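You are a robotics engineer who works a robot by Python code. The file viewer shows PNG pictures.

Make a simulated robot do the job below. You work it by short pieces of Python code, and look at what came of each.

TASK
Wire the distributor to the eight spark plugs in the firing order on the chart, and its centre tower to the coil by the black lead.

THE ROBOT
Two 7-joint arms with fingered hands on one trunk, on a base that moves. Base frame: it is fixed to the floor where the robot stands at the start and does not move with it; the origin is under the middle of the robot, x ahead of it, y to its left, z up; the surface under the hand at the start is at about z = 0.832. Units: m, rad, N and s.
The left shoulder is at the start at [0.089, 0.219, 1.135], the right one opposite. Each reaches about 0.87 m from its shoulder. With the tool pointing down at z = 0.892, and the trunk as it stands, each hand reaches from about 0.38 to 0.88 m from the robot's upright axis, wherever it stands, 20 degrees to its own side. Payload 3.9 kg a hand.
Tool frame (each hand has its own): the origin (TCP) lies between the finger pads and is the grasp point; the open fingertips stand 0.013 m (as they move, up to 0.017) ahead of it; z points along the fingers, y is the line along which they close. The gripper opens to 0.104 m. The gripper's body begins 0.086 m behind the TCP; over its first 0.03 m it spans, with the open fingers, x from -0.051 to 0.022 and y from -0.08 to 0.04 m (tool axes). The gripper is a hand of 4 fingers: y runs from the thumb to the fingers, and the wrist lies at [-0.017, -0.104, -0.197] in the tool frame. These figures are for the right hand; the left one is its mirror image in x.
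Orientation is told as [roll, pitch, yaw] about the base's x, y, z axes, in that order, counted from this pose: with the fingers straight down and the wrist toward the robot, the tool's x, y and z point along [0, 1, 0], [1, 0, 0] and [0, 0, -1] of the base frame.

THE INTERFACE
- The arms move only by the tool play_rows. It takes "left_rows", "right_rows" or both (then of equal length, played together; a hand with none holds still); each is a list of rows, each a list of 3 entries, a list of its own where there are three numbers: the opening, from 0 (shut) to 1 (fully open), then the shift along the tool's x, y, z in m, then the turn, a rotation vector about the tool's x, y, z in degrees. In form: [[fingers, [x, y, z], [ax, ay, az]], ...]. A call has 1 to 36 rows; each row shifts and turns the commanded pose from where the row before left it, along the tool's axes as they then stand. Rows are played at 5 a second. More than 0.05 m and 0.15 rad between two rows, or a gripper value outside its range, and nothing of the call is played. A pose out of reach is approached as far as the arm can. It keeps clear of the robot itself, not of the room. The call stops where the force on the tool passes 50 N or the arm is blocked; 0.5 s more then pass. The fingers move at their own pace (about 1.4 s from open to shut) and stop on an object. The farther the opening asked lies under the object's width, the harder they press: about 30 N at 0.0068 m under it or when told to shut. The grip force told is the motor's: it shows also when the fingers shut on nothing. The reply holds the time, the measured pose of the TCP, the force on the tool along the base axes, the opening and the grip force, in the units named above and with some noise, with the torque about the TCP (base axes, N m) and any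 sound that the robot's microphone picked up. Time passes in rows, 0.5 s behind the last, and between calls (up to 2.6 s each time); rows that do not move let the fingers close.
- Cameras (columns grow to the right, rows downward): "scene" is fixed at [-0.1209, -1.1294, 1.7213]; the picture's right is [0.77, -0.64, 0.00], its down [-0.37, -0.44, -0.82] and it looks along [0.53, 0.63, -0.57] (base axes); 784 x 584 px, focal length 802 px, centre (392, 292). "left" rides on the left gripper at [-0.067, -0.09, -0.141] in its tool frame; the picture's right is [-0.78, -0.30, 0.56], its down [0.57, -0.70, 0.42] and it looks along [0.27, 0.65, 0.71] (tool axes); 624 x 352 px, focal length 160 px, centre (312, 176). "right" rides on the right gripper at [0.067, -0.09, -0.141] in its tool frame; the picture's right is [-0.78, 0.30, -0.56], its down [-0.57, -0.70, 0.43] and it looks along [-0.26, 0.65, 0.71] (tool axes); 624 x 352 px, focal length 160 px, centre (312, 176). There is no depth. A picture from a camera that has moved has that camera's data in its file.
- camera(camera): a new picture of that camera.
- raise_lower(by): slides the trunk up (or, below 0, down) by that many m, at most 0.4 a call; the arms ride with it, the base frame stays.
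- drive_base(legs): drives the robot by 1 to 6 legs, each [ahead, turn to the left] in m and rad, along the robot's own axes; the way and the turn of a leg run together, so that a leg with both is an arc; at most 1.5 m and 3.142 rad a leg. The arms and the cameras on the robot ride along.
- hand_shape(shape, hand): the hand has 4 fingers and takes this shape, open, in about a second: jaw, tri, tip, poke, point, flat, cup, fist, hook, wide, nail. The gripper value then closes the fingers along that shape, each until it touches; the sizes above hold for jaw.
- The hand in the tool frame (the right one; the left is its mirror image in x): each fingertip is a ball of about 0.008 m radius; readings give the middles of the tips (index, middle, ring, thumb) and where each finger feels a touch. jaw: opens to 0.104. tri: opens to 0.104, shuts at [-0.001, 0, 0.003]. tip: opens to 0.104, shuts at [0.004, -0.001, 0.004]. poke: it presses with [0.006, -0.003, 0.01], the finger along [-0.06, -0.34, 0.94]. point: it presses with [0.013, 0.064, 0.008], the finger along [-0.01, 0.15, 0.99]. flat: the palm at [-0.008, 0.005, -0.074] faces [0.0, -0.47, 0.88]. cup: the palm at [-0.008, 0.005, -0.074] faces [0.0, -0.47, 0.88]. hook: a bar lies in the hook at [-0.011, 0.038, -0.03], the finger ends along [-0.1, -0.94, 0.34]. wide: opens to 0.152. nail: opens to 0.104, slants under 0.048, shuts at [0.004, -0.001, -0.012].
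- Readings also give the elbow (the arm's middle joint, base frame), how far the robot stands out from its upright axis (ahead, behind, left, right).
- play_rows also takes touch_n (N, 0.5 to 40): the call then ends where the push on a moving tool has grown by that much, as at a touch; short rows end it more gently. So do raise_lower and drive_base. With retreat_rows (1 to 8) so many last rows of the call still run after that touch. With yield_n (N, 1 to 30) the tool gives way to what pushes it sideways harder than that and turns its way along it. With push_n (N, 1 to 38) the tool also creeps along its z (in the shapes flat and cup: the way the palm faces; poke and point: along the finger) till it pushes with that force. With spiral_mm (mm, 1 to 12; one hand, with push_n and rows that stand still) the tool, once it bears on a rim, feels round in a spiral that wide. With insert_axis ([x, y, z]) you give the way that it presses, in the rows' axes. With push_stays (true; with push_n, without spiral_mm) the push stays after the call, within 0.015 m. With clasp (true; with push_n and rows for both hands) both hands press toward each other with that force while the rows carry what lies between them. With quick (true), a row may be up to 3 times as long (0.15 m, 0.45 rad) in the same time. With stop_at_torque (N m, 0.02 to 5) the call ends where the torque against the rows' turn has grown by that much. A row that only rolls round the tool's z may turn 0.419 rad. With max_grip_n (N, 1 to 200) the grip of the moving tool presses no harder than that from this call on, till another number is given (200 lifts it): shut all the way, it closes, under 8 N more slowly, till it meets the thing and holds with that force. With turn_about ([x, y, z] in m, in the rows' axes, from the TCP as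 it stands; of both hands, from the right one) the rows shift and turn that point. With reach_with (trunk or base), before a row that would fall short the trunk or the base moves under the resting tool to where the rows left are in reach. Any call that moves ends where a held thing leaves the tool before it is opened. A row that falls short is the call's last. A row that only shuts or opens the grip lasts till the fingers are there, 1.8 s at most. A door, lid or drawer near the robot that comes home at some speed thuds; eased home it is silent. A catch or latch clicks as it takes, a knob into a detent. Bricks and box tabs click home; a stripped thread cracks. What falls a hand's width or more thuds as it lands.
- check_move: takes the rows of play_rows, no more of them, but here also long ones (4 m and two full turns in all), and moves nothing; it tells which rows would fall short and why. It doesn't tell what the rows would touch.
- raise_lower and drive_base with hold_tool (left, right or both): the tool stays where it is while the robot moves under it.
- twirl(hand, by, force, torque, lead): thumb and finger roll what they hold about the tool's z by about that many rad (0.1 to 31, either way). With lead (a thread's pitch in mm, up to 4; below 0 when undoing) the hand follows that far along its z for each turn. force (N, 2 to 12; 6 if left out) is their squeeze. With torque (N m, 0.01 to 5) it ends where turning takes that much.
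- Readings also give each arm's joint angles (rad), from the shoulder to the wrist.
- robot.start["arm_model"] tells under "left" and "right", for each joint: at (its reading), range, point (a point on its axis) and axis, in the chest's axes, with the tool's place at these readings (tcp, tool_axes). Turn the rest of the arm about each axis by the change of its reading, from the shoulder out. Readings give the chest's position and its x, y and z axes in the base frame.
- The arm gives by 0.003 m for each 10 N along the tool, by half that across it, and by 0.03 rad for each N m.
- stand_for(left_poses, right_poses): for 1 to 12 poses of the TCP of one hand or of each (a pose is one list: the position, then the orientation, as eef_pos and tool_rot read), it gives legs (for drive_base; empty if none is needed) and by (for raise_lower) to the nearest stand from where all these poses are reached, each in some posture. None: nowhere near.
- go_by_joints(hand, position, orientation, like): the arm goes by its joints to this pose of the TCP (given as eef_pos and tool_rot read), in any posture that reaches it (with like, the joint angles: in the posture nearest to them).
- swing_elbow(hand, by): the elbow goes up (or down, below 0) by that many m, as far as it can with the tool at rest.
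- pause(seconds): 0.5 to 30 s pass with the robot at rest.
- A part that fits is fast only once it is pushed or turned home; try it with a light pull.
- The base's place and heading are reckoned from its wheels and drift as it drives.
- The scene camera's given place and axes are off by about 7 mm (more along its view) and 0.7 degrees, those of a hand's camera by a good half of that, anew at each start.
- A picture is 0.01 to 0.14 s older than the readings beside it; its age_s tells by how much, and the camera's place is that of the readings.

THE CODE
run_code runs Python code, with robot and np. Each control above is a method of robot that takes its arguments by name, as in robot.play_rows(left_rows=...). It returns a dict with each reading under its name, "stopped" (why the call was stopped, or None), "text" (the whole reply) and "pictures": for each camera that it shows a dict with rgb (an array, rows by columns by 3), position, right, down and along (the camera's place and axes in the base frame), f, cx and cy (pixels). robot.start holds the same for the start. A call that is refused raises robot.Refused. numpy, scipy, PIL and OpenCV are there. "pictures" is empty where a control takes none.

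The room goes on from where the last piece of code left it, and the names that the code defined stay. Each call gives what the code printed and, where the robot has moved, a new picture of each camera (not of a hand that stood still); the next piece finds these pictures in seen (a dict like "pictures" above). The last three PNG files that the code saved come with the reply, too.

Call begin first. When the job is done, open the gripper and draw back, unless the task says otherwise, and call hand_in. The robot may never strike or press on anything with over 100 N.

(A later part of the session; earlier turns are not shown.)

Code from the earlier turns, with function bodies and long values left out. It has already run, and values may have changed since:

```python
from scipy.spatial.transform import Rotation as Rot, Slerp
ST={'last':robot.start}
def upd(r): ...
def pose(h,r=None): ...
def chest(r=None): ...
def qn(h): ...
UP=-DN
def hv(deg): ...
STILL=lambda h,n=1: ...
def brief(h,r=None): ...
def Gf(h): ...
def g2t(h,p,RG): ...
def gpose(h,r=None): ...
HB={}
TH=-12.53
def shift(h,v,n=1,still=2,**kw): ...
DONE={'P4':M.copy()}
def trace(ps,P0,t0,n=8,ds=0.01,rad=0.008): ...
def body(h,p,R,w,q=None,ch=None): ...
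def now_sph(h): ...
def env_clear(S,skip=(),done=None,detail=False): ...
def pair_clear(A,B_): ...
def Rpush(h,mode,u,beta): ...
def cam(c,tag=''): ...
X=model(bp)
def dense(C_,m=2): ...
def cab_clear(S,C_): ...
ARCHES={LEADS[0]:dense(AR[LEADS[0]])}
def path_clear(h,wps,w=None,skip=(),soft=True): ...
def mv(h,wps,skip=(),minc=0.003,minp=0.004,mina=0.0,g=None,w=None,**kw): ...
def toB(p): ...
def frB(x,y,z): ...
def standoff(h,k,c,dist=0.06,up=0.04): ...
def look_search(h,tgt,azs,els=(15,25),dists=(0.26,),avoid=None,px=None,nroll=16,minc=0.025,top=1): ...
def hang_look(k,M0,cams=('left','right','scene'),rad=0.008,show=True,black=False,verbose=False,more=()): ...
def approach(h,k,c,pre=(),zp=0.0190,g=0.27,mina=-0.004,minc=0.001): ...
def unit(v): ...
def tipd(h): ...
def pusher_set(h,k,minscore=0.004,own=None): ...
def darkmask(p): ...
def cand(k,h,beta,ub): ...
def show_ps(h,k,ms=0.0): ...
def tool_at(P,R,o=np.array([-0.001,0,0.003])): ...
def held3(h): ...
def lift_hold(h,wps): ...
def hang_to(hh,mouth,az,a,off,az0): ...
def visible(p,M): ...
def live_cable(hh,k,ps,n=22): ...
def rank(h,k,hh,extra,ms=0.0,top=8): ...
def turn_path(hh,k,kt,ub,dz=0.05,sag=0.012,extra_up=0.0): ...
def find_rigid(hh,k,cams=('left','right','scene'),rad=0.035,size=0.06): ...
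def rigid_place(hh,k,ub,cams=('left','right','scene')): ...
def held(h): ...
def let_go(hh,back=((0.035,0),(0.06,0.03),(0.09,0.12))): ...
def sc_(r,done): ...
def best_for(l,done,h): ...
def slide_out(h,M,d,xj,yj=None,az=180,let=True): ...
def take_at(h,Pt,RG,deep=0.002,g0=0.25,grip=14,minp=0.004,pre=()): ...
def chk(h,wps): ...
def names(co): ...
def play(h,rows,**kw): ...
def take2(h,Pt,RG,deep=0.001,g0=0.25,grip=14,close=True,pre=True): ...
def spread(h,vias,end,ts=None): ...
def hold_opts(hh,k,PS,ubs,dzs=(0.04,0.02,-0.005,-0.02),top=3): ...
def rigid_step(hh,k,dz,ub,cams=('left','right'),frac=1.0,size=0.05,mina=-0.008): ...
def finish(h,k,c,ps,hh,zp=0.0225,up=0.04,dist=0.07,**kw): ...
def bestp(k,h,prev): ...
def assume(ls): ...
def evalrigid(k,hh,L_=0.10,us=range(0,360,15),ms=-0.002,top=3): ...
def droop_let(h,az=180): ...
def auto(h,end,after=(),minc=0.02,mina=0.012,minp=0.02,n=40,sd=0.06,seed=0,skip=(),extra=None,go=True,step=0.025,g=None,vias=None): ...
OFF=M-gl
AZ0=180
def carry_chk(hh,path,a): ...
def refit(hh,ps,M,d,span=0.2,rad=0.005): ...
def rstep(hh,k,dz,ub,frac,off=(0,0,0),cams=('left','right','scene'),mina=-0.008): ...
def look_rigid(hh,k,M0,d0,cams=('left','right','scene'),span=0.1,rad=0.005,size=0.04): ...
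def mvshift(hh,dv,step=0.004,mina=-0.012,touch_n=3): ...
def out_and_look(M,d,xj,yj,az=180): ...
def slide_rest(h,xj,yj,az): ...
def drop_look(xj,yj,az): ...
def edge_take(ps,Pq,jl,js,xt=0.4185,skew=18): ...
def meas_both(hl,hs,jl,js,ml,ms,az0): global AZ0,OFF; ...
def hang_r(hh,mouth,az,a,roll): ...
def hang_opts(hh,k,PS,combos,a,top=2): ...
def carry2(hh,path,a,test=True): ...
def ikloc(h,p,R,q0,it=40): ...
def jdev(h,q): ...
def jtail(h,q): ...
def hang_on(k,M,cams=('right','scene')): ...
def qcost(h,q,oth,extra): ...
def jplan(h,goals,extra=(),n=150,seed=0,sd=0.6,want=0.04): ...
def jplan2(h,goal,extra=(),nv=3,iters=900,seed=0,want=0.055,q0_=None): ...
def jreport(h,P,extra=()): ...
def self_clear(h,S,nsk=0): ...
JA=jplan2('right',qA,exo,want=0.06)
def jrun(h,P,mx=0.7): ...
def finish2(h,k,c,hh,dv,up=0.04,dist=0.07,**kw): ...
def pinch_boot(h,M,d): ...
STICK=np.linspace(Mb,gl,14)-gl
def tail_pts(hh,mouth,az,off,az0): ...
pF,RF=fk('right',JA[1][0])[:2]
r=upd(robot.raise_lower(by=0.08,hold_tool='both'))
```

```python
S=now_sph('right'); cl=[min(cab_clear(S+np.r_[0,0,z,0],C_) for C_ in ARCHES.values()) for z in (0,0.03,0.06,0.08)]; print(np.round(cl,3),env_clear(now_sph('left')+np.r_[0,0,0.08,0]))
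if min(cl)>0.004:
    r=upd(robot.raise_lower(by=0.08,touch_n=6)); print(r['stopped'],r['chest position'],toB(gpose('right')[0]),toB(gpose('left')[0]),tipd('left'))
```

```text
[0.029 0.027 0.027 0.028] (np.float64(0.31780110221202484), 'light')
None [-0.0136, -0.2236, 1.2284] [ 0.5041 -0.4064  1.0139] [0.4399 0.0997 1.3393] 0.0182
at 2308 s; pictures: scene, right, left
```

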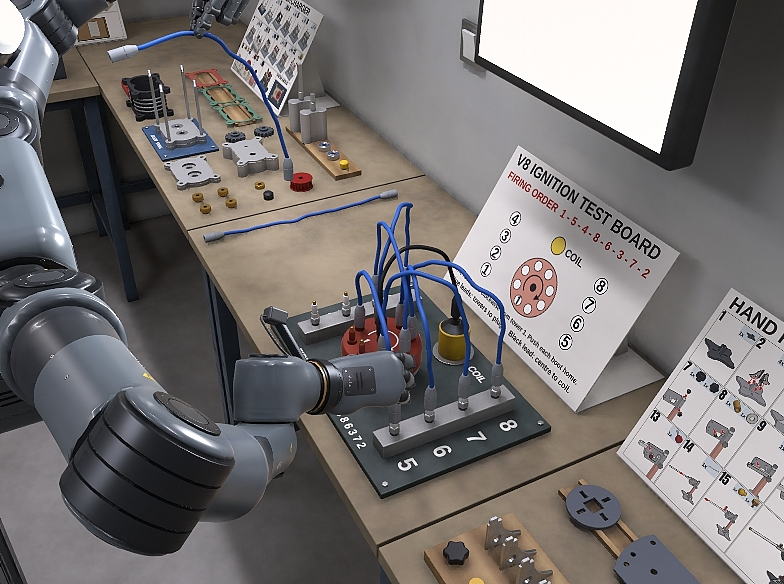

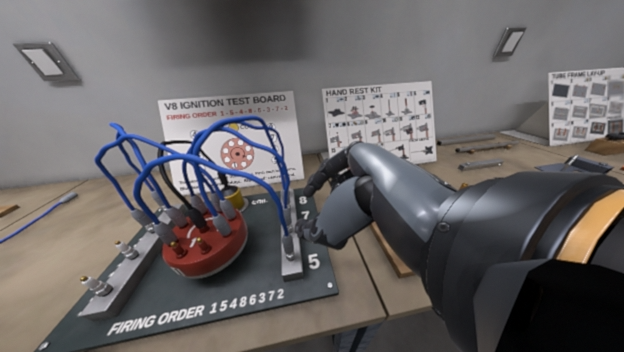

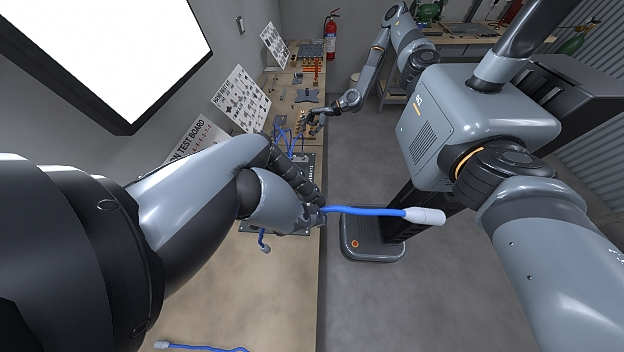

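```python
shift('left',-UP*0.08,10,2); held('left')
shift('right',-UP*0.085+hv(200+TH)*0.012,8,2,touch_n=5); print(qn('right'),chest()[0])
r=upd(robot.swing_elbow(hand='right',by=-0.2)); print(qn('right'),ST['last']['right_elbow'],r['stopped'],chest()[0])
def qpath(h,wps):
    p,R=pose(h); q=qn(h); out=[]
    for p1,R1 in wps:
        rv=Rot.from_matrix(R.T@R1).as_rotvec()
        for t in np.arange(1,7)/6:
            q,e,mg=ikloc(h,p+(p1-p)*t,R@Rot.from_rotvec(rv*t).as_matrix(),q,8); out.append((round(float(q[3]),2),round(float(mg if e<0.003 else -e),2)))
        p,R=p1,R1
    return out[::2],q.round(2)
wr=spread('right',[frB(0.465,-0.36,0.905),frB(0.455,-0.27,0.90)],(pF,RF)); print(path_clear('right',wr),qpath('right',wr),chk('right',wr).split('\n')[0][:150])
```

```text
[ 0.7    1.632 -1.686  2.334 -0.75  -0.862  3.023] [-0.0131 -0.2234  1.2343]
[-0.489  0.827 -0.405  2.349 -0.353 -0.618  1.792] [-0.1343, -0.6272, 1.0475] None [-0.0127 -0.2224  1.2339]
(0.0266, 'P5', 0.1955, 0.18, 0.0316, 'T2') ([(2.34, 0.17), (2.32, 0.19), (2.29, 0.23), (2.24, 0.27), (2.18, 0.33), (2.1, 0.41), (2.05, 0.46), (2.01, 0.41), (1.95, 0.34)], array([-0.66, -0.1 , -0.96,  1.92, -1.72, -0.91,  2.43])) every row is in reach
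at 2318 s; pictures: scene, right, left
```

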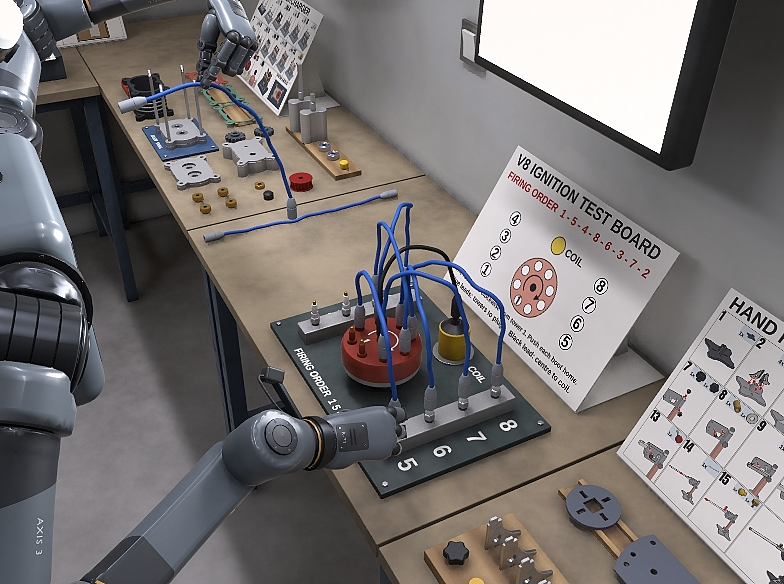

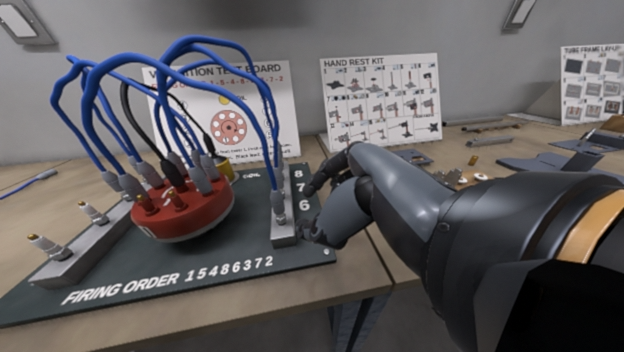

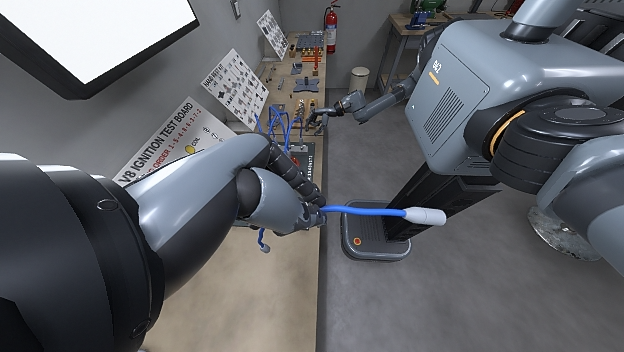

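```python
mv('right',wr,step=0.02,touch_n=5); print(qn('right'),chest()[0])
gl=gpose('left')[0]; exo=[dense(tail_pts('left',gl+OFF,190,OFF,AZ0)[:,:3]),dense(gl+STICK)]
Pf=[qn('right')]+JA[1][1:]; jreport('right',Pf,exo)
```

```text
[-0.412  0.063 -1.051  1.93  -1.492 -1.164  2.412] [-0.0129 -0.2242  1.2339]
env 0.072 cap pair 0.157 arch 0.086 self 0.044
env 0.087 P1 pair 0.129 arch 0.12 self 0.089
env 0.09 table pair 0.123 arch 0.112 self 0.099
env 0.074 cap pair 0.141 arch 0.091 self 0.14
at 2329 s; pictures: scene, right
```

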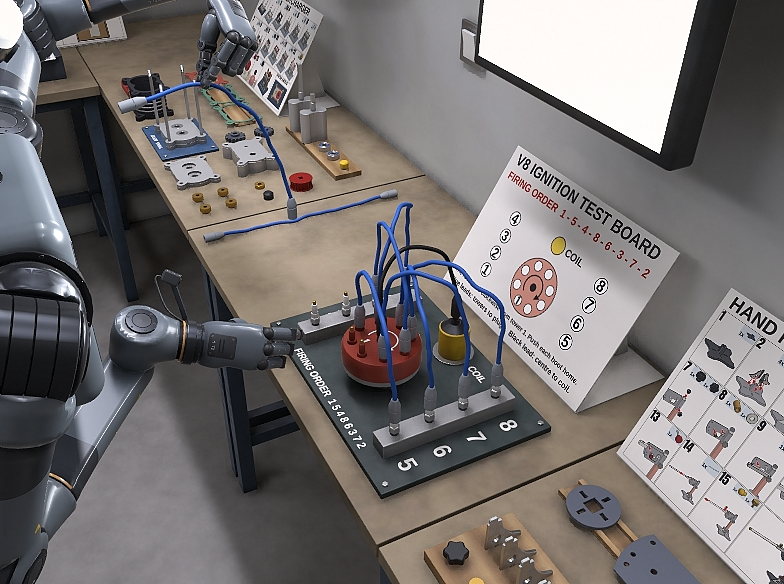

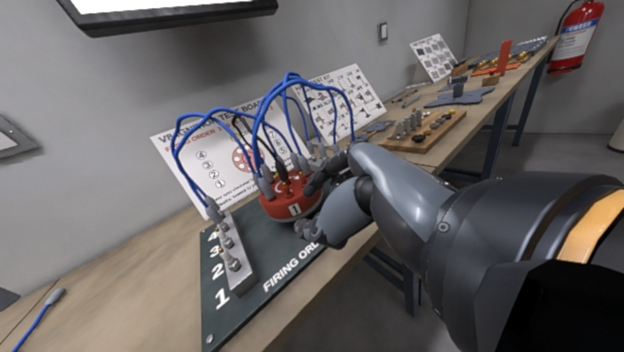

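```python
for b_,u_ in ((52,190),(52,195),(52,200),(47,200),(42,200),(58,195)):
    RG=Rpush('right','up',u_+TH,b_); w_=[g2t('right',X['T8']+hv(u_+TH)*0.07+UP*0.045,RG),g2t('right',X['T8']+UP*0.023,RG),g2t('right',X['T8']+UP*0.005,RG)]
    print(b_,u_,qpath('right',w_)[0][-4:],qpath('right',w_)[1],chk('right',w_).split('\n')[0][:120])
```

```text
52 190 [(1.76, 0.04), (1.72, 0.04), (1.71, 0.05), (1.7, 0.05)] [-0.14 -0.34 -0.74  1.7  -1.22 -1.48  2.48] every row is in reach
52 195 [(1.82, 0.04), (1.78, 0.04), (1.77, 0.05), (1.76, 0.06)] [-0.21 -0.34 -0.74  1.75 -1.22 -1.38  2.39] every row is in reach
52 200 [(1.88, 0.04), (1.83, 0.04), (1.82, 0.05), (1.81, 0.06)] [-0.26 -0.34 -0.73  1.8  -1.19 -1.29  2.3 ] every row is in reach
47 200 [(1.86, 0.04), (1.82, 0.04), (1.81, 0.05), (1.8, 0.06)] [-0.18 -0.34 -0.73  1.8  -1.13 -1.41  2.23] every row is in reach
42 200 [(1.84, 0.04), (1.8, 0.04), (1.79, 0.05), (1.78, 0.06)] [-0.1  -0.34 -0.71  1.78 -1.07 -1.53  2.16] every row is in reach
58 195 [(1.83, 0.06), (1.78, 0.04), (1.77, 0.05), (1.76, 0.06)] [-0.29 -0.34 -0.74  1.75 -1.31 -1.25  2.5 ] every row is in reach
at 2329 s; pictures: scene
```

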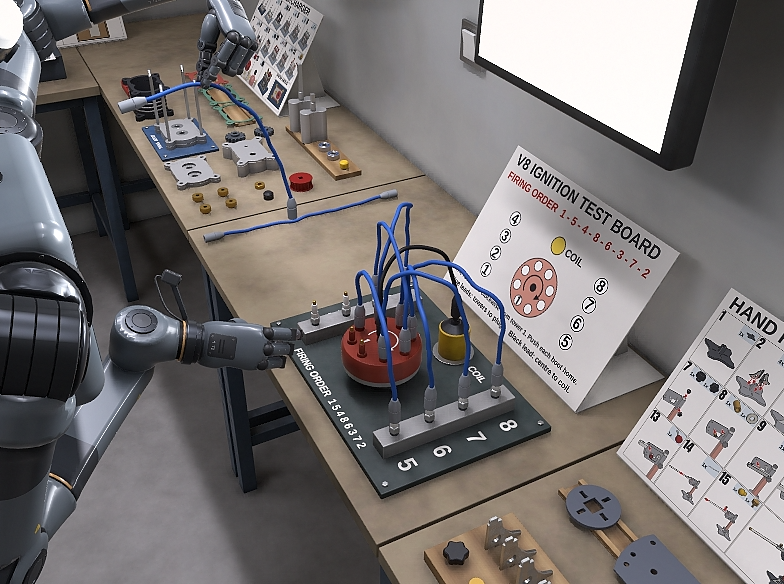

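```python
M=gl+OFF; AZH=175
path=[(M,190,0),(frB(0.53,-0.05,0.985),182,0),(frB(0.515,-0.17,0.98),AZH,0),(frB(0.522,-0.236,0.965),AZH,0)]
wps=carry2('left',path,32); mv('left',wps,step=0.012,astep=0.05,touch_n=4); held('left'); upd(robot.pause(seconds=2)); print(qn('left'),chest()[0])
M,ps=hang_look('T8',path[-1][0],rad=0.015,cams=('right','scene')); print(toB(M))
```

```text
other/arch/env [[141, 121, 67], [52, 41, 47], [43, 35, 24]] (0.2538, 'light', 0.1793, 0.19, 0.1973, 'T2') every row is in reach
[ 1.56   1.119 -1.147  1.744 -0.675  1.429  2.894] [-0.0131 -0.2231  1.2336]
using ['right', 'scene'] hang [ 0.4625 -0.3451  0.9676] [0.0006 0.0032 1.    ] [1.0, 0.94] [1.0, 0.95]
  rel mm [-20.5   6.7  31.1]
[ 0.5273 -0.2393  0.9676]
at 2344 s; pictures: scene, left, a.png
```

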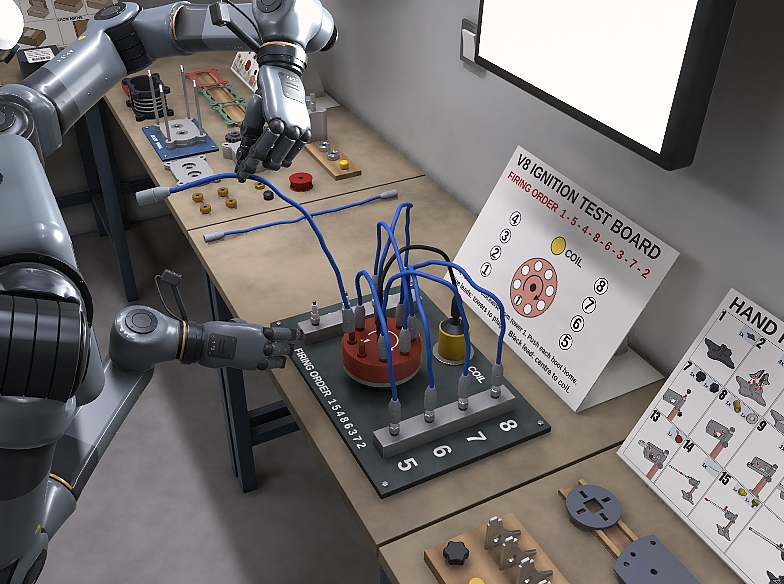

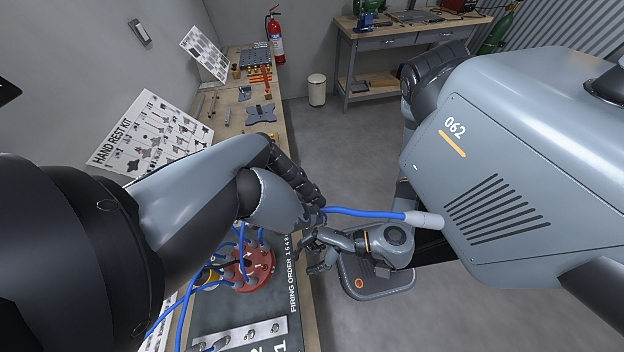

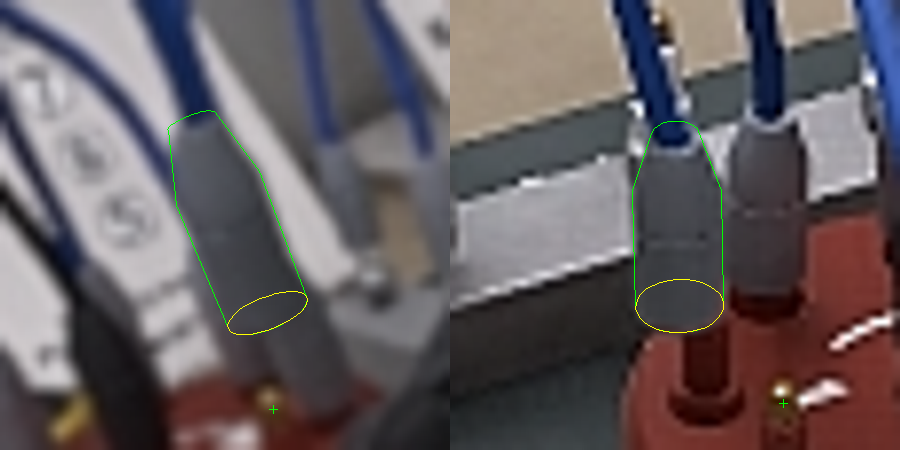

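```python
gl=gpose('left')[0]; tp=dense(np.vstack([tail_pts('left',M,AZH,M-gl,AZH)[:,:3]])); stick=dense(gl+Rot.from_euler('z',AZH-AZ0,degrees=True).apply(STICK))
LP=look_search('right',X['T8']+UP*0.015,range(180,205,5),els=(10,20),dists=(0.19,0.23),avoid=np.vstack([tp,stick]),minc=0.022)
wr=auto('right',LP,extra=np.vstack([tp,stick]),sd=0.03,go=False,minc=0.018); print(toB(LP[0]),qpath('right',wr))
if min(m_ for _,m_ in qpath('right',wr)[0])>0.1:
    mv('right',wr,step=0.02,touch_n=5); print(qn('right'))
    M,d,ps=hang_on('T8',M)
```

```text
[(195, 10, np.float64(0.0), 0.37), (180, 10, np.float64(0.0), 0.52), (185, 10, np.float64(0.0), 0.5), (190, 10, np.float64(0.0), 0.33), (185, 20, np.float64(0.0), 0.51)]
auto 0 (0.0254, 'rail-0.4', 0.1827, 0.36, 0.0462, 'T2')
[ 0.4739 -0.3443  0.8794] ([(1.97, 0.54), (2.02, 0.49), (2.03, 0.42)], array([-0.45,  0.51, -0.72,  2.01, -1.31, -0.84,  2.65]))
[-0.419  0.536 -0.75   2.011 -1.297 -0.876  2.663]
using ['right', 'scene'] hang [ 0.4795 -0.3548  0.9504] [-0.0006  0.0175  0.9998] [1.11, 0.95] [1.11, 0.98]
  rel mm [-3.5 -3.  13.8]
using ['right', 'scene'] hang [ 0.4845 -0.3526  0.9458] [-0.0028  0.0035  1.    ] [1.2, 1.0] [1.21, 1.01]
  rel mm [ 1.5 -0.8  9.3]
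using ['right', 'scene'] hang [ 0.4838 -0.3516  0.9458] [-0.0126 -0.003   0.9999] [1.21, 0.96] [1.22, 0.99]
  rel mm [0.8 0.3 9.3]
using ['right', 'scene'] hang [ 0.4852 -0.3515  0.9332] [ 0.0588 -0.0121  0.9982] [1.23, 0.99] [1.23, 0.99]
  rel mm [ 2.1  0.4 -3.3]
mouth rel [ 1.6  0.3 -3.2] top rel [ 5.1 -0.2 38.6] [1.23, 1.02] ['right', 'scene']
using ['right', 'scene'] hang [ 0.4826 -0.3507  0.935 ] [-0.0002  0.0016  1.    ] [1.15, 1.06] [1.15, 1.06]
  rel mm [-0.4  1.2 -1.5]
mouth rel [ 0.1 -0.1 -5.9] top rel [ 0.4 -0.1 36.1] [1.17, 1.0] ['right', 'scene']
at 2368 s; pictures: scene, right, left, a.png
```

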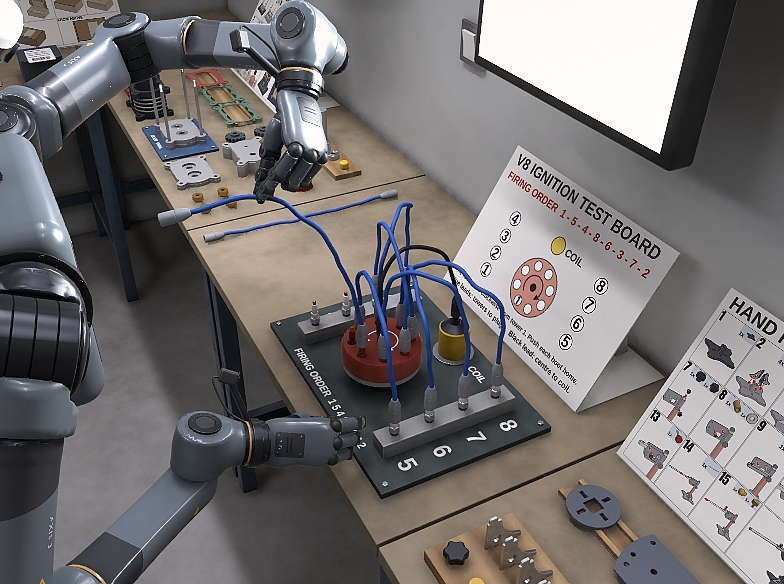

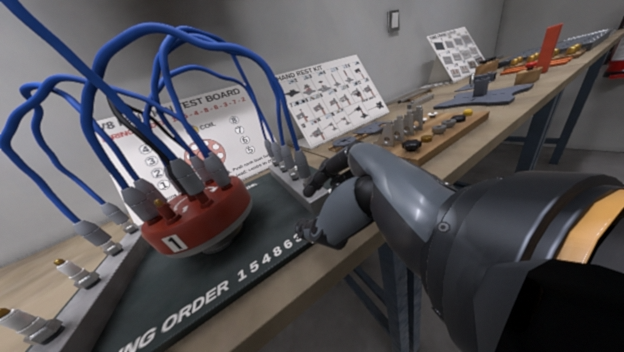

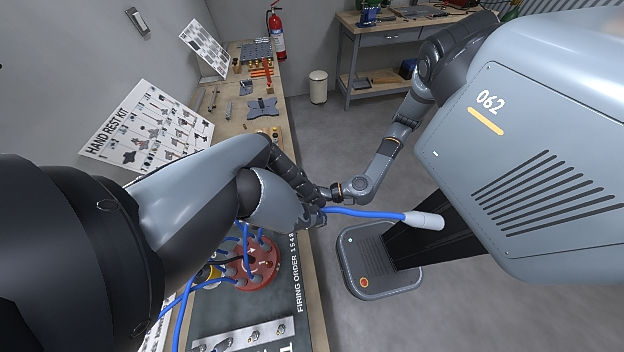

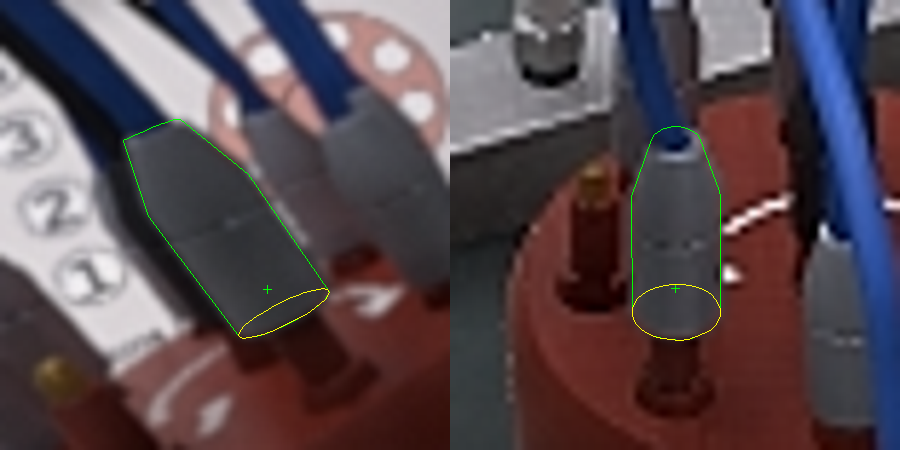

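```python
gl=gpose('left')[0]; TT,s_=trace(ps,M+UP*0.042,UP,n=14,rad=0.006); print(np.round(s_,1),((toB(TT[-1])-toB(M))*1e3).round())
tp=dense(tail_pts('left',M,AZH,M-gl,AZH)[6:,:3]); stick=dense(gl+Rot.from_euler('z',AZH-AZ0,degrees=True).apply(STICK)); SLh=now_sph('left')
def push_opts(k,bs,us,w=0.0255,h='right',zp=0.022):
    for b_ in bs:
        for u_ in us:
            RG=Rpush(h,'up',u_+TH,b_); pp=lambda r_,z_:g2t(h,X[k]+hv(u_+TH)*r_+UP*z_,RG)
            So=np.vstack([body(h,*pp(r_,z_),w) for r_,z_ in ((0.06,0.045),(0.028,zp+0.008),(0.014,zp+0.004),(0,zp))]); Sc=body(h,*pp(0,zp-0.017),0.012); Sr=body(h,*pp(0,zp-0.008),w)
            f=lambda S:'%d%s'%(round(env_clear(S,(k,))[0]*1e3),env_clear(S,(k,))[1]); S=np.vstack([So,Sc])
            print(b_,u_,'open',f(So),'down',f(Sc),'reopen',f(Sr),'arch',round(min(cab_clear(S,C_) for C_ in ARCHES.values())*1e3),'tail',round(cab_clear(So,tp)*1e3),'stick',round(cab_clear(So,stick)*1e3),'pair',round(pair_clear(So,now_sph('left' if h=='right' else 'right'))*1e3))
push_opts('T8',(45,52,60),(185,192,200))
```

```text
[0.9 0.9 0.9 1.  0.9 0.9 0.9 0.9 0.9 0.9 0.9 0.9 0.4 0.4] [-37.  13. 174.]
45 185 open 10T7 down 7T1 reopen 6T1 arch 13 tail 14 stick 25 pair 30
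45 192 open 8T7 down 7T7 reopen 5T7 arch 11 tail 14 stick 18 pair 26
45 200 open 5T7 down 6T7 reopen 3T7 arch 8 tail 13 stick 23 pair 27
52 185 open 10T7 down 7T1 reopen 6T1 arch 13 tail 14 stick 37 pair 36
52 192 open 8T7 down 7T1 reopen 5T7 arch 11 tail 14 stick 33 pair 35
52 200 open 5T7 down 6T7 reopen 2T7 arch 8 tail 14 stick 38 pair 37
60 185 open 10T7 down 7T1 reopen 6T1 arch 13 tail 15 stick 48 pair 52
60 192 open 8T7 down 7T1 reopen 5T7 arch 10 tail 15 stick 45 pair 53
60 200 open 5T7 down 6T7 reopen 2T7 arch 8 tail 14 stick 50 pair 55
at 2368 s; pictures: none, as the robot has not moved
```

```python
c8=dict(cand('T8','right',52,190)); c8['beta']=50; c8['ub']=191
so8=standoff('right','T8',c8,0.075,0.04); fin=g2t('right',X['T8']+UP*0.005,Rpush('right','up',191+TH,50))
wr=spread('right',[frB(0.462,-0.29,0.93)],so8); print(path_clear('right',wr),qpath('right',wr),chk('right',wr+[fin]).split('\n')[0][:120])
mv('right',wr,step=0.015,touch_n=5,g=0.25); print(qn('right'),chest()[0])
ps=approach('right','T8',c8,zp=0.0222,g=0.25); print(qn('right'),tipd('left'),chest()[0])
```

```text
(0.0389, 'rail-0.4', 0.0399, 0.13, 0.0495, 'T2') ([(2.04, 0.4), (2.07, 0.44), (2.08, 0.43), (2.07, 0.45), (2.04, 0.32), (1.99, 0.18)], array([-0.36, -0.28, -0.94,  1.96, -1.3 , -1.57,  2.36])) every row is in reach
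[-0.145 -0.11  -0.976  1.988 -1.121 -1.775  2.452] [-0.0136 -0.2229  1.2332]
right no anchor 1
pinch rel [-0.1  0.7 21.5] [-0.1  0.7 21.5] None
[ 0.187 -0.04  -0.901  1.792 -0.82  -1.855  2.588] 0.0168 [-0.0136 -0.2228  1.2334]
at 2380 s; pictures: scene, right, a.png
```

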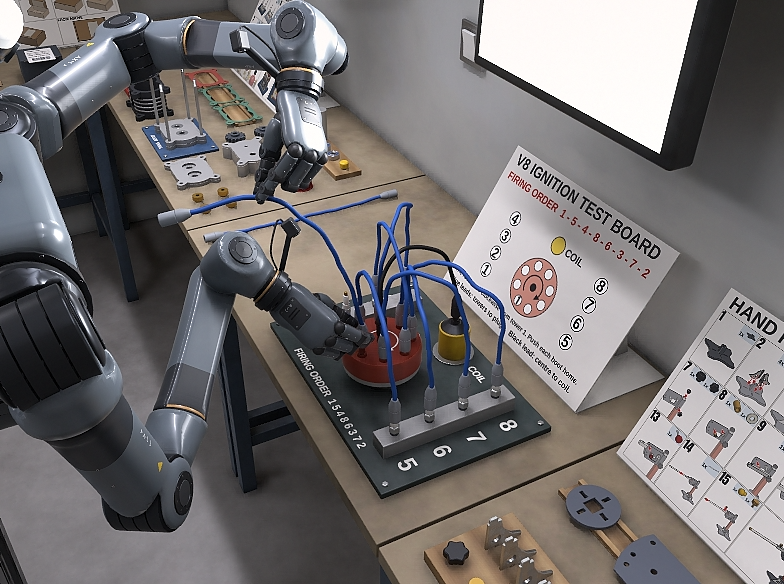

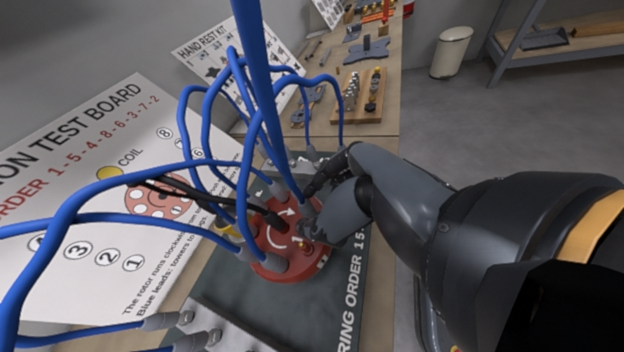

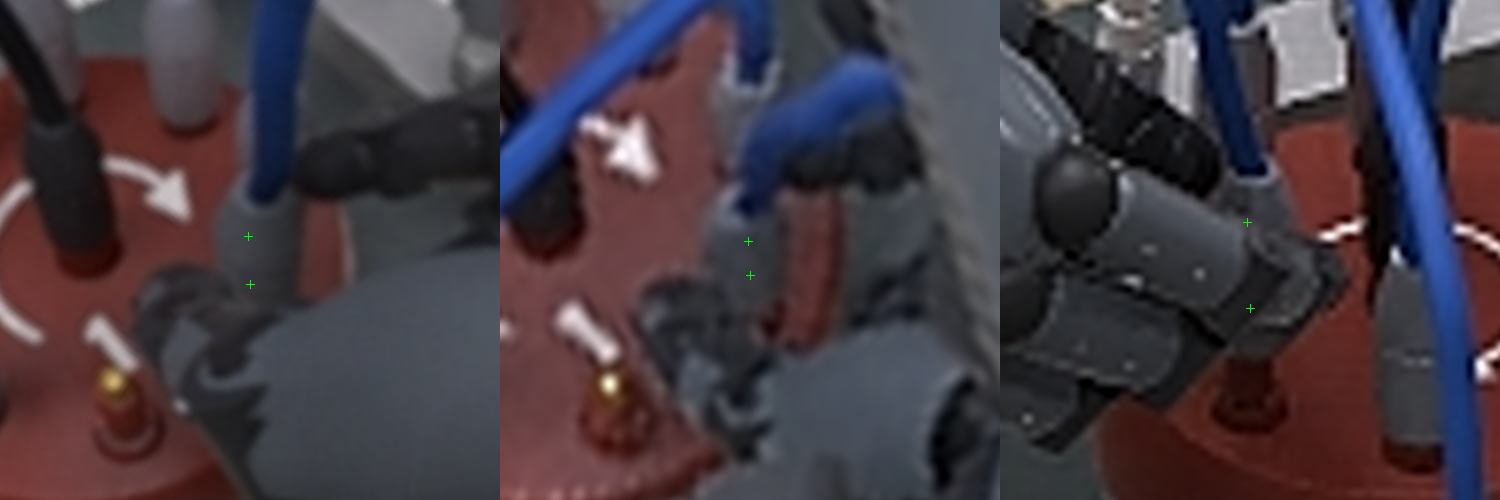

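```python
sn,ps=finish2('right','T8',c8,'left',hv(191+TH)*0.0012+UP*0.0005,up=0.025,dist=0.075); print(qn('right'),chest()[0])
```

```text
closed 0.013 [[0.0061, 0.0081, 0.0048], None, None, [0.0002, -0.0079, 0.0028]] [-0.05, 0.83, 0.42]
0.1mm/3N(-0,0)w12.6, 5.5mm/4N(-0,0)w12.6, 5.4mm/6N(-0,-1)w12.7, 5.8mm/8N(-1,-1)w12.6, 8.3mm/10N(-1,-0)w12.6, 8.8mm/11N(-0,-0)w12.6, 7.5mm/13N(0,-0)w12.6, 7.7mm/15N(0,-0)w13.0, 12.4mm/12N(-0,-1)w13.1 snap, 13.7mm/13N(-1,1)w13.1, 14.1mm/15N(-0,0)w13.3, 14.5mm/17N(0,0)w13.3
F [ 0.23  0.05 17.  ] drift [ -2.5   0.2 -14.5] touch [[0.0067, 0.0084, 0.0045], None, None, [0.0022, -0.0094, 0.0027]]
snap True unloaded [-1.08  1.52  0.74]
holder tipd 0.0168
mouth rel [ -0.3  -0.  -18.8] top rel [-2.   0.3 23.1] [0.91, 0.94, 0.99] ['left', 'right', 'scene']
[-0.042 -0.016 -1.019  2.002 -1.009 -1.885  2.527] [-0.0127 -0.2228  1.2334]
at 2410 s; pictures: scene, right, left, a.png
```

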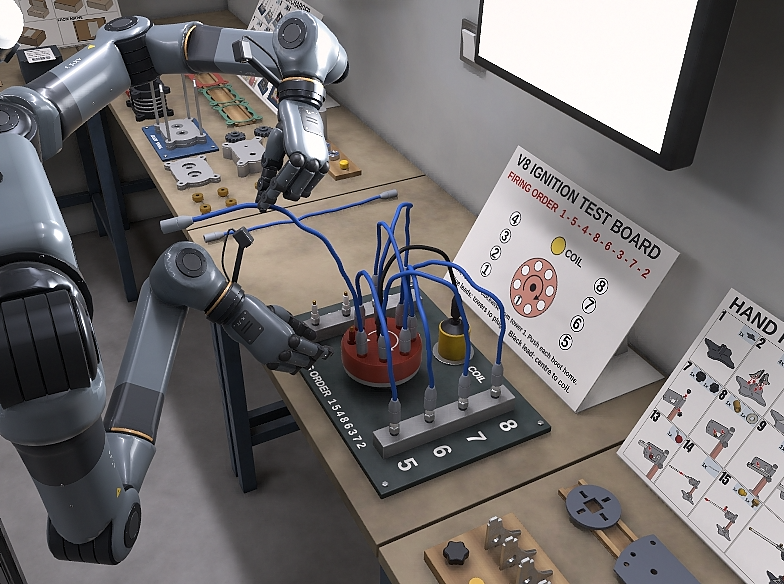

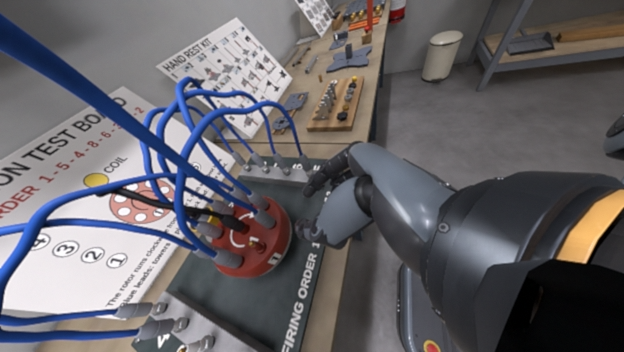

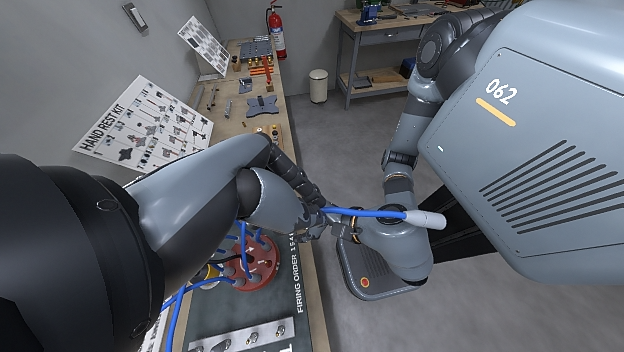

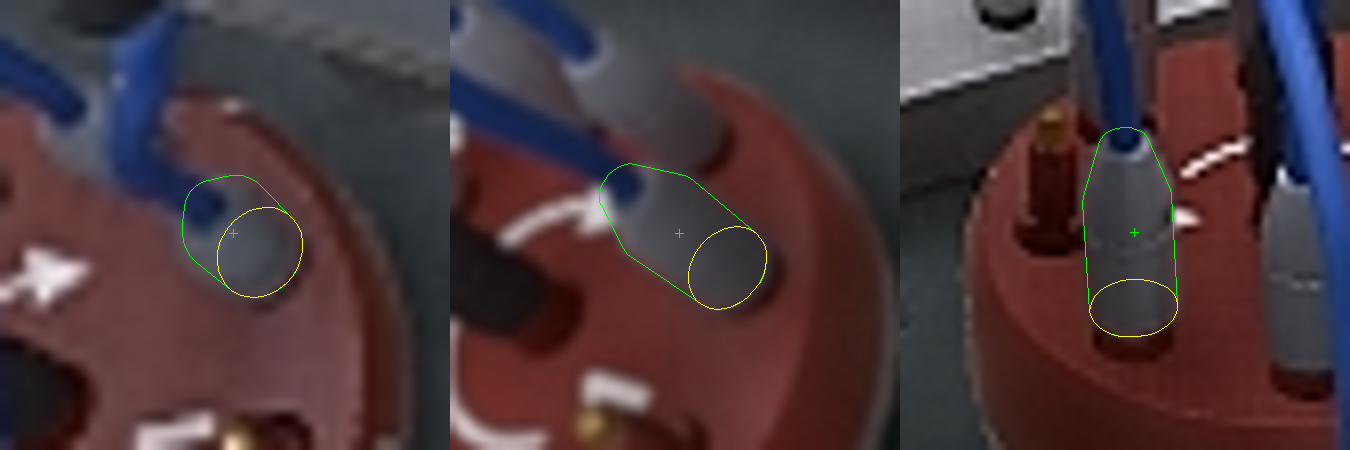

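```python
D_real=dict(DONE)
wr=spread('right',[frB(0.455,-0.29,0.925)],LP); print(path_clear('right',wr),qpath('right',wr)[0]); mv('right',wr,step=0.02,touch_n=5); print(qn('right'),tipd('left'))
dt=unit(np.array([0.83,0.3,-0.47])); HB['left']=(Gf('left')[0]-dt*0.137,dt)
PSP2=[x for x in pusher_set('right','P2',0.0) if x[1]['q'][6]>0]
hold_opts('left','P2',PSP2,range(85,135,10),top=3)
UB=108; wps=turn_path('left','P2','T8',UB,dz=0.04,sag=0.01,extra_up=0.0)
```

```text
(0.0257, 'rail-0.4', 0.0552, 0.25, 0.0471, 'T2') [(2.03, 0.17), (2.08, 0.27), (2.1, 0.37), (2.12, 0.37), (2.1, 0.31), (2.07, 0.23)]
[-0.14   0.81  -1.033  2.044 -1.112 -1.176  2.81 ] 0.0168
85 mg -0.01 arch [(51, 'T6'), (41, 'T6'), (35, 'T6'), (33, 'T6')] env 90 P3 [(42, 220, 23, 14, 12), (52, 220, 46, 12, 9), (42, 210, 13, 25, 11)]
95 mg 0.2 arch [(52, 'T6'), (43, 'T6'), (38, 'T6'), (37, 'T6')] env 90 P3 [(52, 220, 39, 12, 9), (42, 220, 13, 14, 12), (52, 210, 29, 24, 8)]
105 mg 0.43 arch [(53, 'T6'), (44, 'T6'), (39, 'T6'), (39, 'T6')] env 91 P3 [(52, 220, 29, 12, 9), (52, 210, 18, 24, 8), (42, 230, 13, -1, 3)]
115 mg 0.64 arch [(54, 'T6'), (46, 'T6'), (41, 'T6'), (40, 'T6')] env 91 P3 [(52, 220, 18, 12, 9), (52, 210, 6, 24, 8), (42, 230, 2, -1, 3)]
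125 mg 0.85 arch [(56, 'T6'), (47, 'T6'), (42, 'T6'), (42, 'T6')] env 92 P3 [(52, 220, 6, 12, 9), (52, 210, -5, 24, 8), (42, 230, -11, -1, 3)]
0.0 [ 0.422 -0.205  1.186] span 0.263 mouth [ 0.287 -0.18   1.194] other 0.197 arch 0.166 env 0.248
0.25 [ 0.465 -0.171  1.16 ] span 0.228 mouth [ 0.344 -0.125  1.116] other 0.185 arch 0.135 env 0.214
0.5 [ 0.509 -0.137  1.134] span 0.207 mouth [ 0.419 -0.09   1.042] other 0.206 arch 0.114 env 0.166
0.75 [ 0.554 -0.105  1.108] span 0.202 mouth [ 0.507 -0.073  0.983] other 0.261 arch 0.094 env 0.069
1.0 [ 0.598 -0.072  1.084] span 0.216 mouth [ 0.598 -0.072  0.947] other 0.279 arch 0.047 env 0.027
(0.1463, 'T2', 0.2029, 0.21, 0.0542, 'T6') every row is in reach
at 2416 s; pictures: scene, right
```

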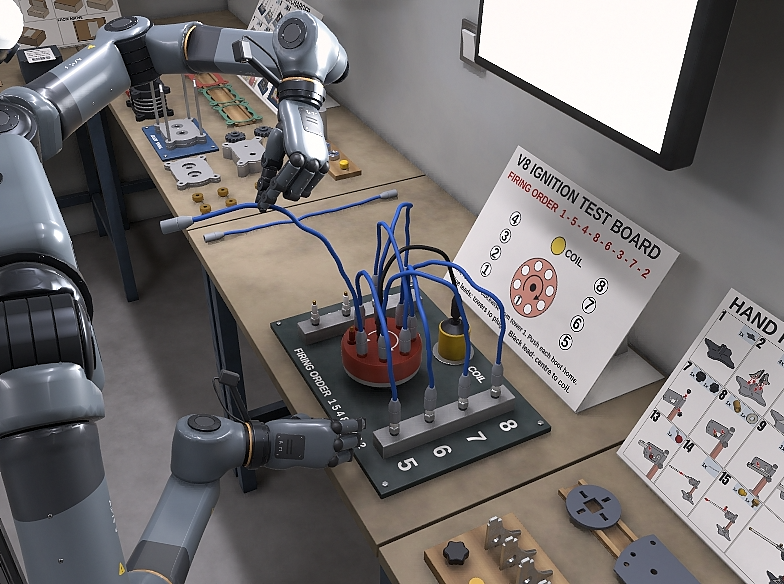

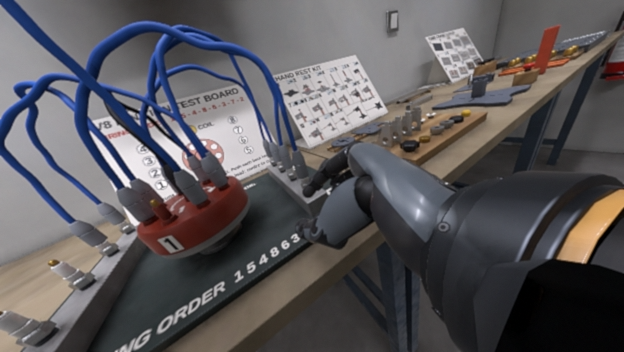

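```python
import inspect
print(tipd('left'))
```

```text
0.0168
at 2416 s; pictures: none, as the robot has not moved
```

```python
r=play('left',STILL('left',2),max_grip_n=17); print(tipd('left'))
wps=turn_path('left','P2','T8',108,dz=0.04,sag=0.01)
mv('left',wps,step=0.008,astep=0.05,touch_n=3.5); print(tipd('left')); brief('left')
```

```text
0.0163
0.0 [ 0.419 -0.204  1.187] span 0.265 mouth [ 0.285 -0.179  1.196] other 0.198 arch 0.169 env 0.25
0.25 [ 0.464 -0.17   1.161] span 0.23 mouth [ 0.342 -0.125  1.117] other 0.185 arch 0.137 env 0.215
0.5 [ 0.508 -0.137  1.134] span 0.208 mouth [ 0.418 -0.089  1.043] other 0.206 arch 0.115 env 0.167
0.75 [ 0.553 -0.104  1.109] span 0.203 mouth [ 0.507 -0.073  0.984] other 0.261 arch 0.094 env 0.069
1.0 [ 0.598 -0.072  1.084] span 0.216 mouth [ 0.598 -0.072  0.947] other 0.279 arch 0.047 env 0.027
(0.1462, 'T2', 0.2031, 0.21, 0.0542, 'T6') every row is in reach
0.0147
left p=[0.5676, -0.1972, 1.0879] rpy=[  60.4  -17.6 -164.7] F=[0.4, 0.19, -0.73] w=0.0002 gf=16.9 q=[0.78, 0.97, -0.75, 1.18, -0.55, 1.61, 0.47] {'stops so far': 1}
at 2430 s; pictures: scene, left
```

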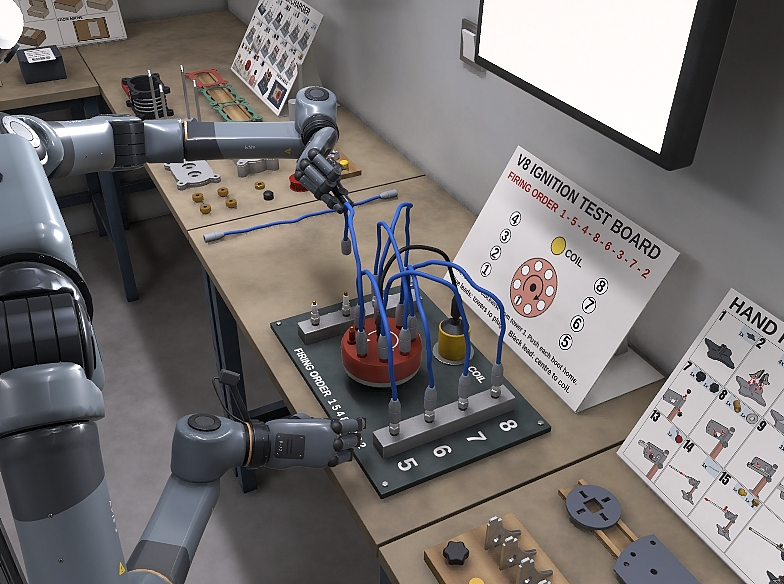

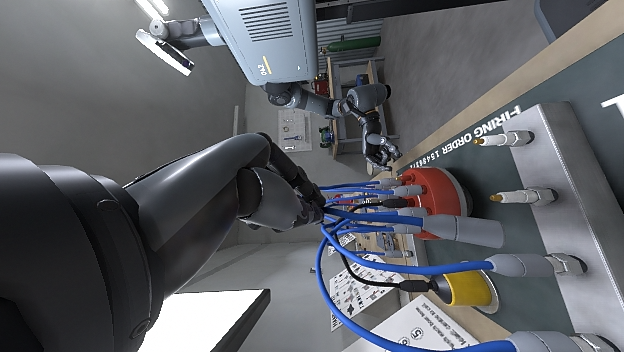

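```python
print(ST['last'].get('left_touch'), ST['last'].get('left_fingertips'))
M,d,ps=find_rigid('left','P2',cams=('left','scene','right')); print(tipd('left'))
```

```text
None [[-0.0064, 0.0055, 0.0053], [0.0116, -0.0015, -0.0576], [0.0298, -0.0049, -0.0644], [0.002, -0.0065, 0.0039]]
[1.21, 0.95] ['left', 'scene']
mouth [ 0.6036 -0.1533  0.9608] axis [-0.2835 -0.3765  0.882 ] in tool [-0.1093 -0.0826  0.0244] [ 0.7756  0.6218 -0.1089]
rel mm [35.8 44.2 54.3] tilt 28.1
0.0147
at 2431 s; pictures: a.png
```

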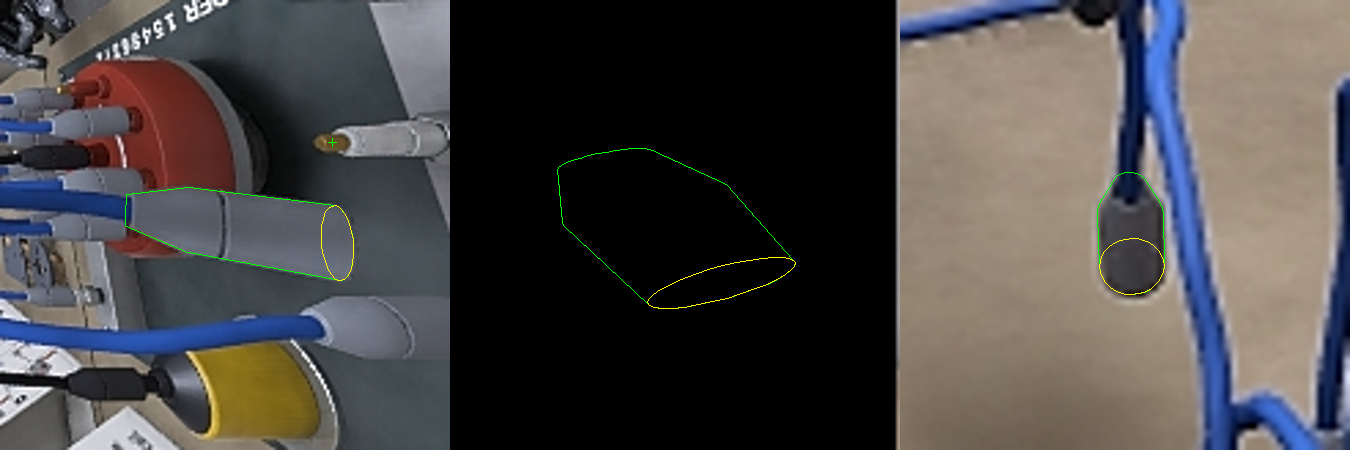

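```python
from PIL import Image
pl=cam('left'); pS=cam('scene')
a=Image.fromarray(pl['rgb'][130:290,220:420]).resize((900,720),Image.BICUBIC)
b=Image.fromarray(pS['rgb'][130:290,280:420]).resize((630,720),Image.BICUBIC)
im=Image.new('RGB',(1530,720)); im.paste(a,(0,0)); im.paste(b,(900,0)); im.save('a.png')
print(HB['left']); print(ST['last']['text'][:1500])
```

```text
(array([-0.1093, -0.0826,  0.0244]), array([ 0.7756,  0.6218, -0.1089]))
t: 2429.8
left_eef_pos: [0.5676, -0.1972, 1.0879]
left_tool_rot: [1.054, -0.307, -2.875]
left_force: [-0.8, -0.5, -0.8]
left_mean force: [0.4, 0.19, -0.73]
left_ft_torque: [0.01, -0.01, -0.01]
left_grip_width: 0.0002
left_finger_force: 16.9
left_shape: tip
left_fingertips: [[-0.0064, 0.0055, 0.0053], [0.0116, -0.0015, -0.0576], [0.0298, -0.0049, -0.0644], [0.002, -0.0065, 0.0039]]
left_joint angles: [0.785, 0.967, -0.749, 1.182, -0.548, 1.609, 0.469]
left_elbow: [0.3375, 0.1358, 1.1377]
right_eef_pos: [0.3864, -0.4378, 0.878]
right_tool_rot: [1.001, -0.233, -1.147]
right_force: [-1.0, -0.5, -0.5]
right_mean force: [0.15, -0.44, 0.45]
right_ft_torque: [0.02, -0.03, -0.05]
right_grip_width: 0.0273
right_finger_force: 0.0
right_shape: tip
right_fingertips: [[0.0092, 0.021, 0.0054], [-0.0108, -0.0032, -0.0454], [-0.0303, -0.0068, -0.054], [0.0004, -0.022, 0.0016]]
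right_joint angles: [-0.138, 0.808, -1.033, 2.044, -1.112, -1.176, 2.81]
right_elbow: [-0.0561, -0.6401, 1.0158]
left joints allow a turn about the tool's z of: [3.491, -5.411]
trunk travel left (down, up): [-0.686, 0.254]
robot x, y, heading: [-0.0148, -0.2205, -0.208]
stands out: [0.652, 0.24, 0.496, 0.49]
chest position: [-0.013, -0.2228, 1.2331]
chest axes: [[0.9781, -0.2083, -0.0001], [0.2083, 0.9781, 0.0], [0.0001, 0.0, 1.0]]
stops so far: 1
at 2431 s; pictures: a.png
```

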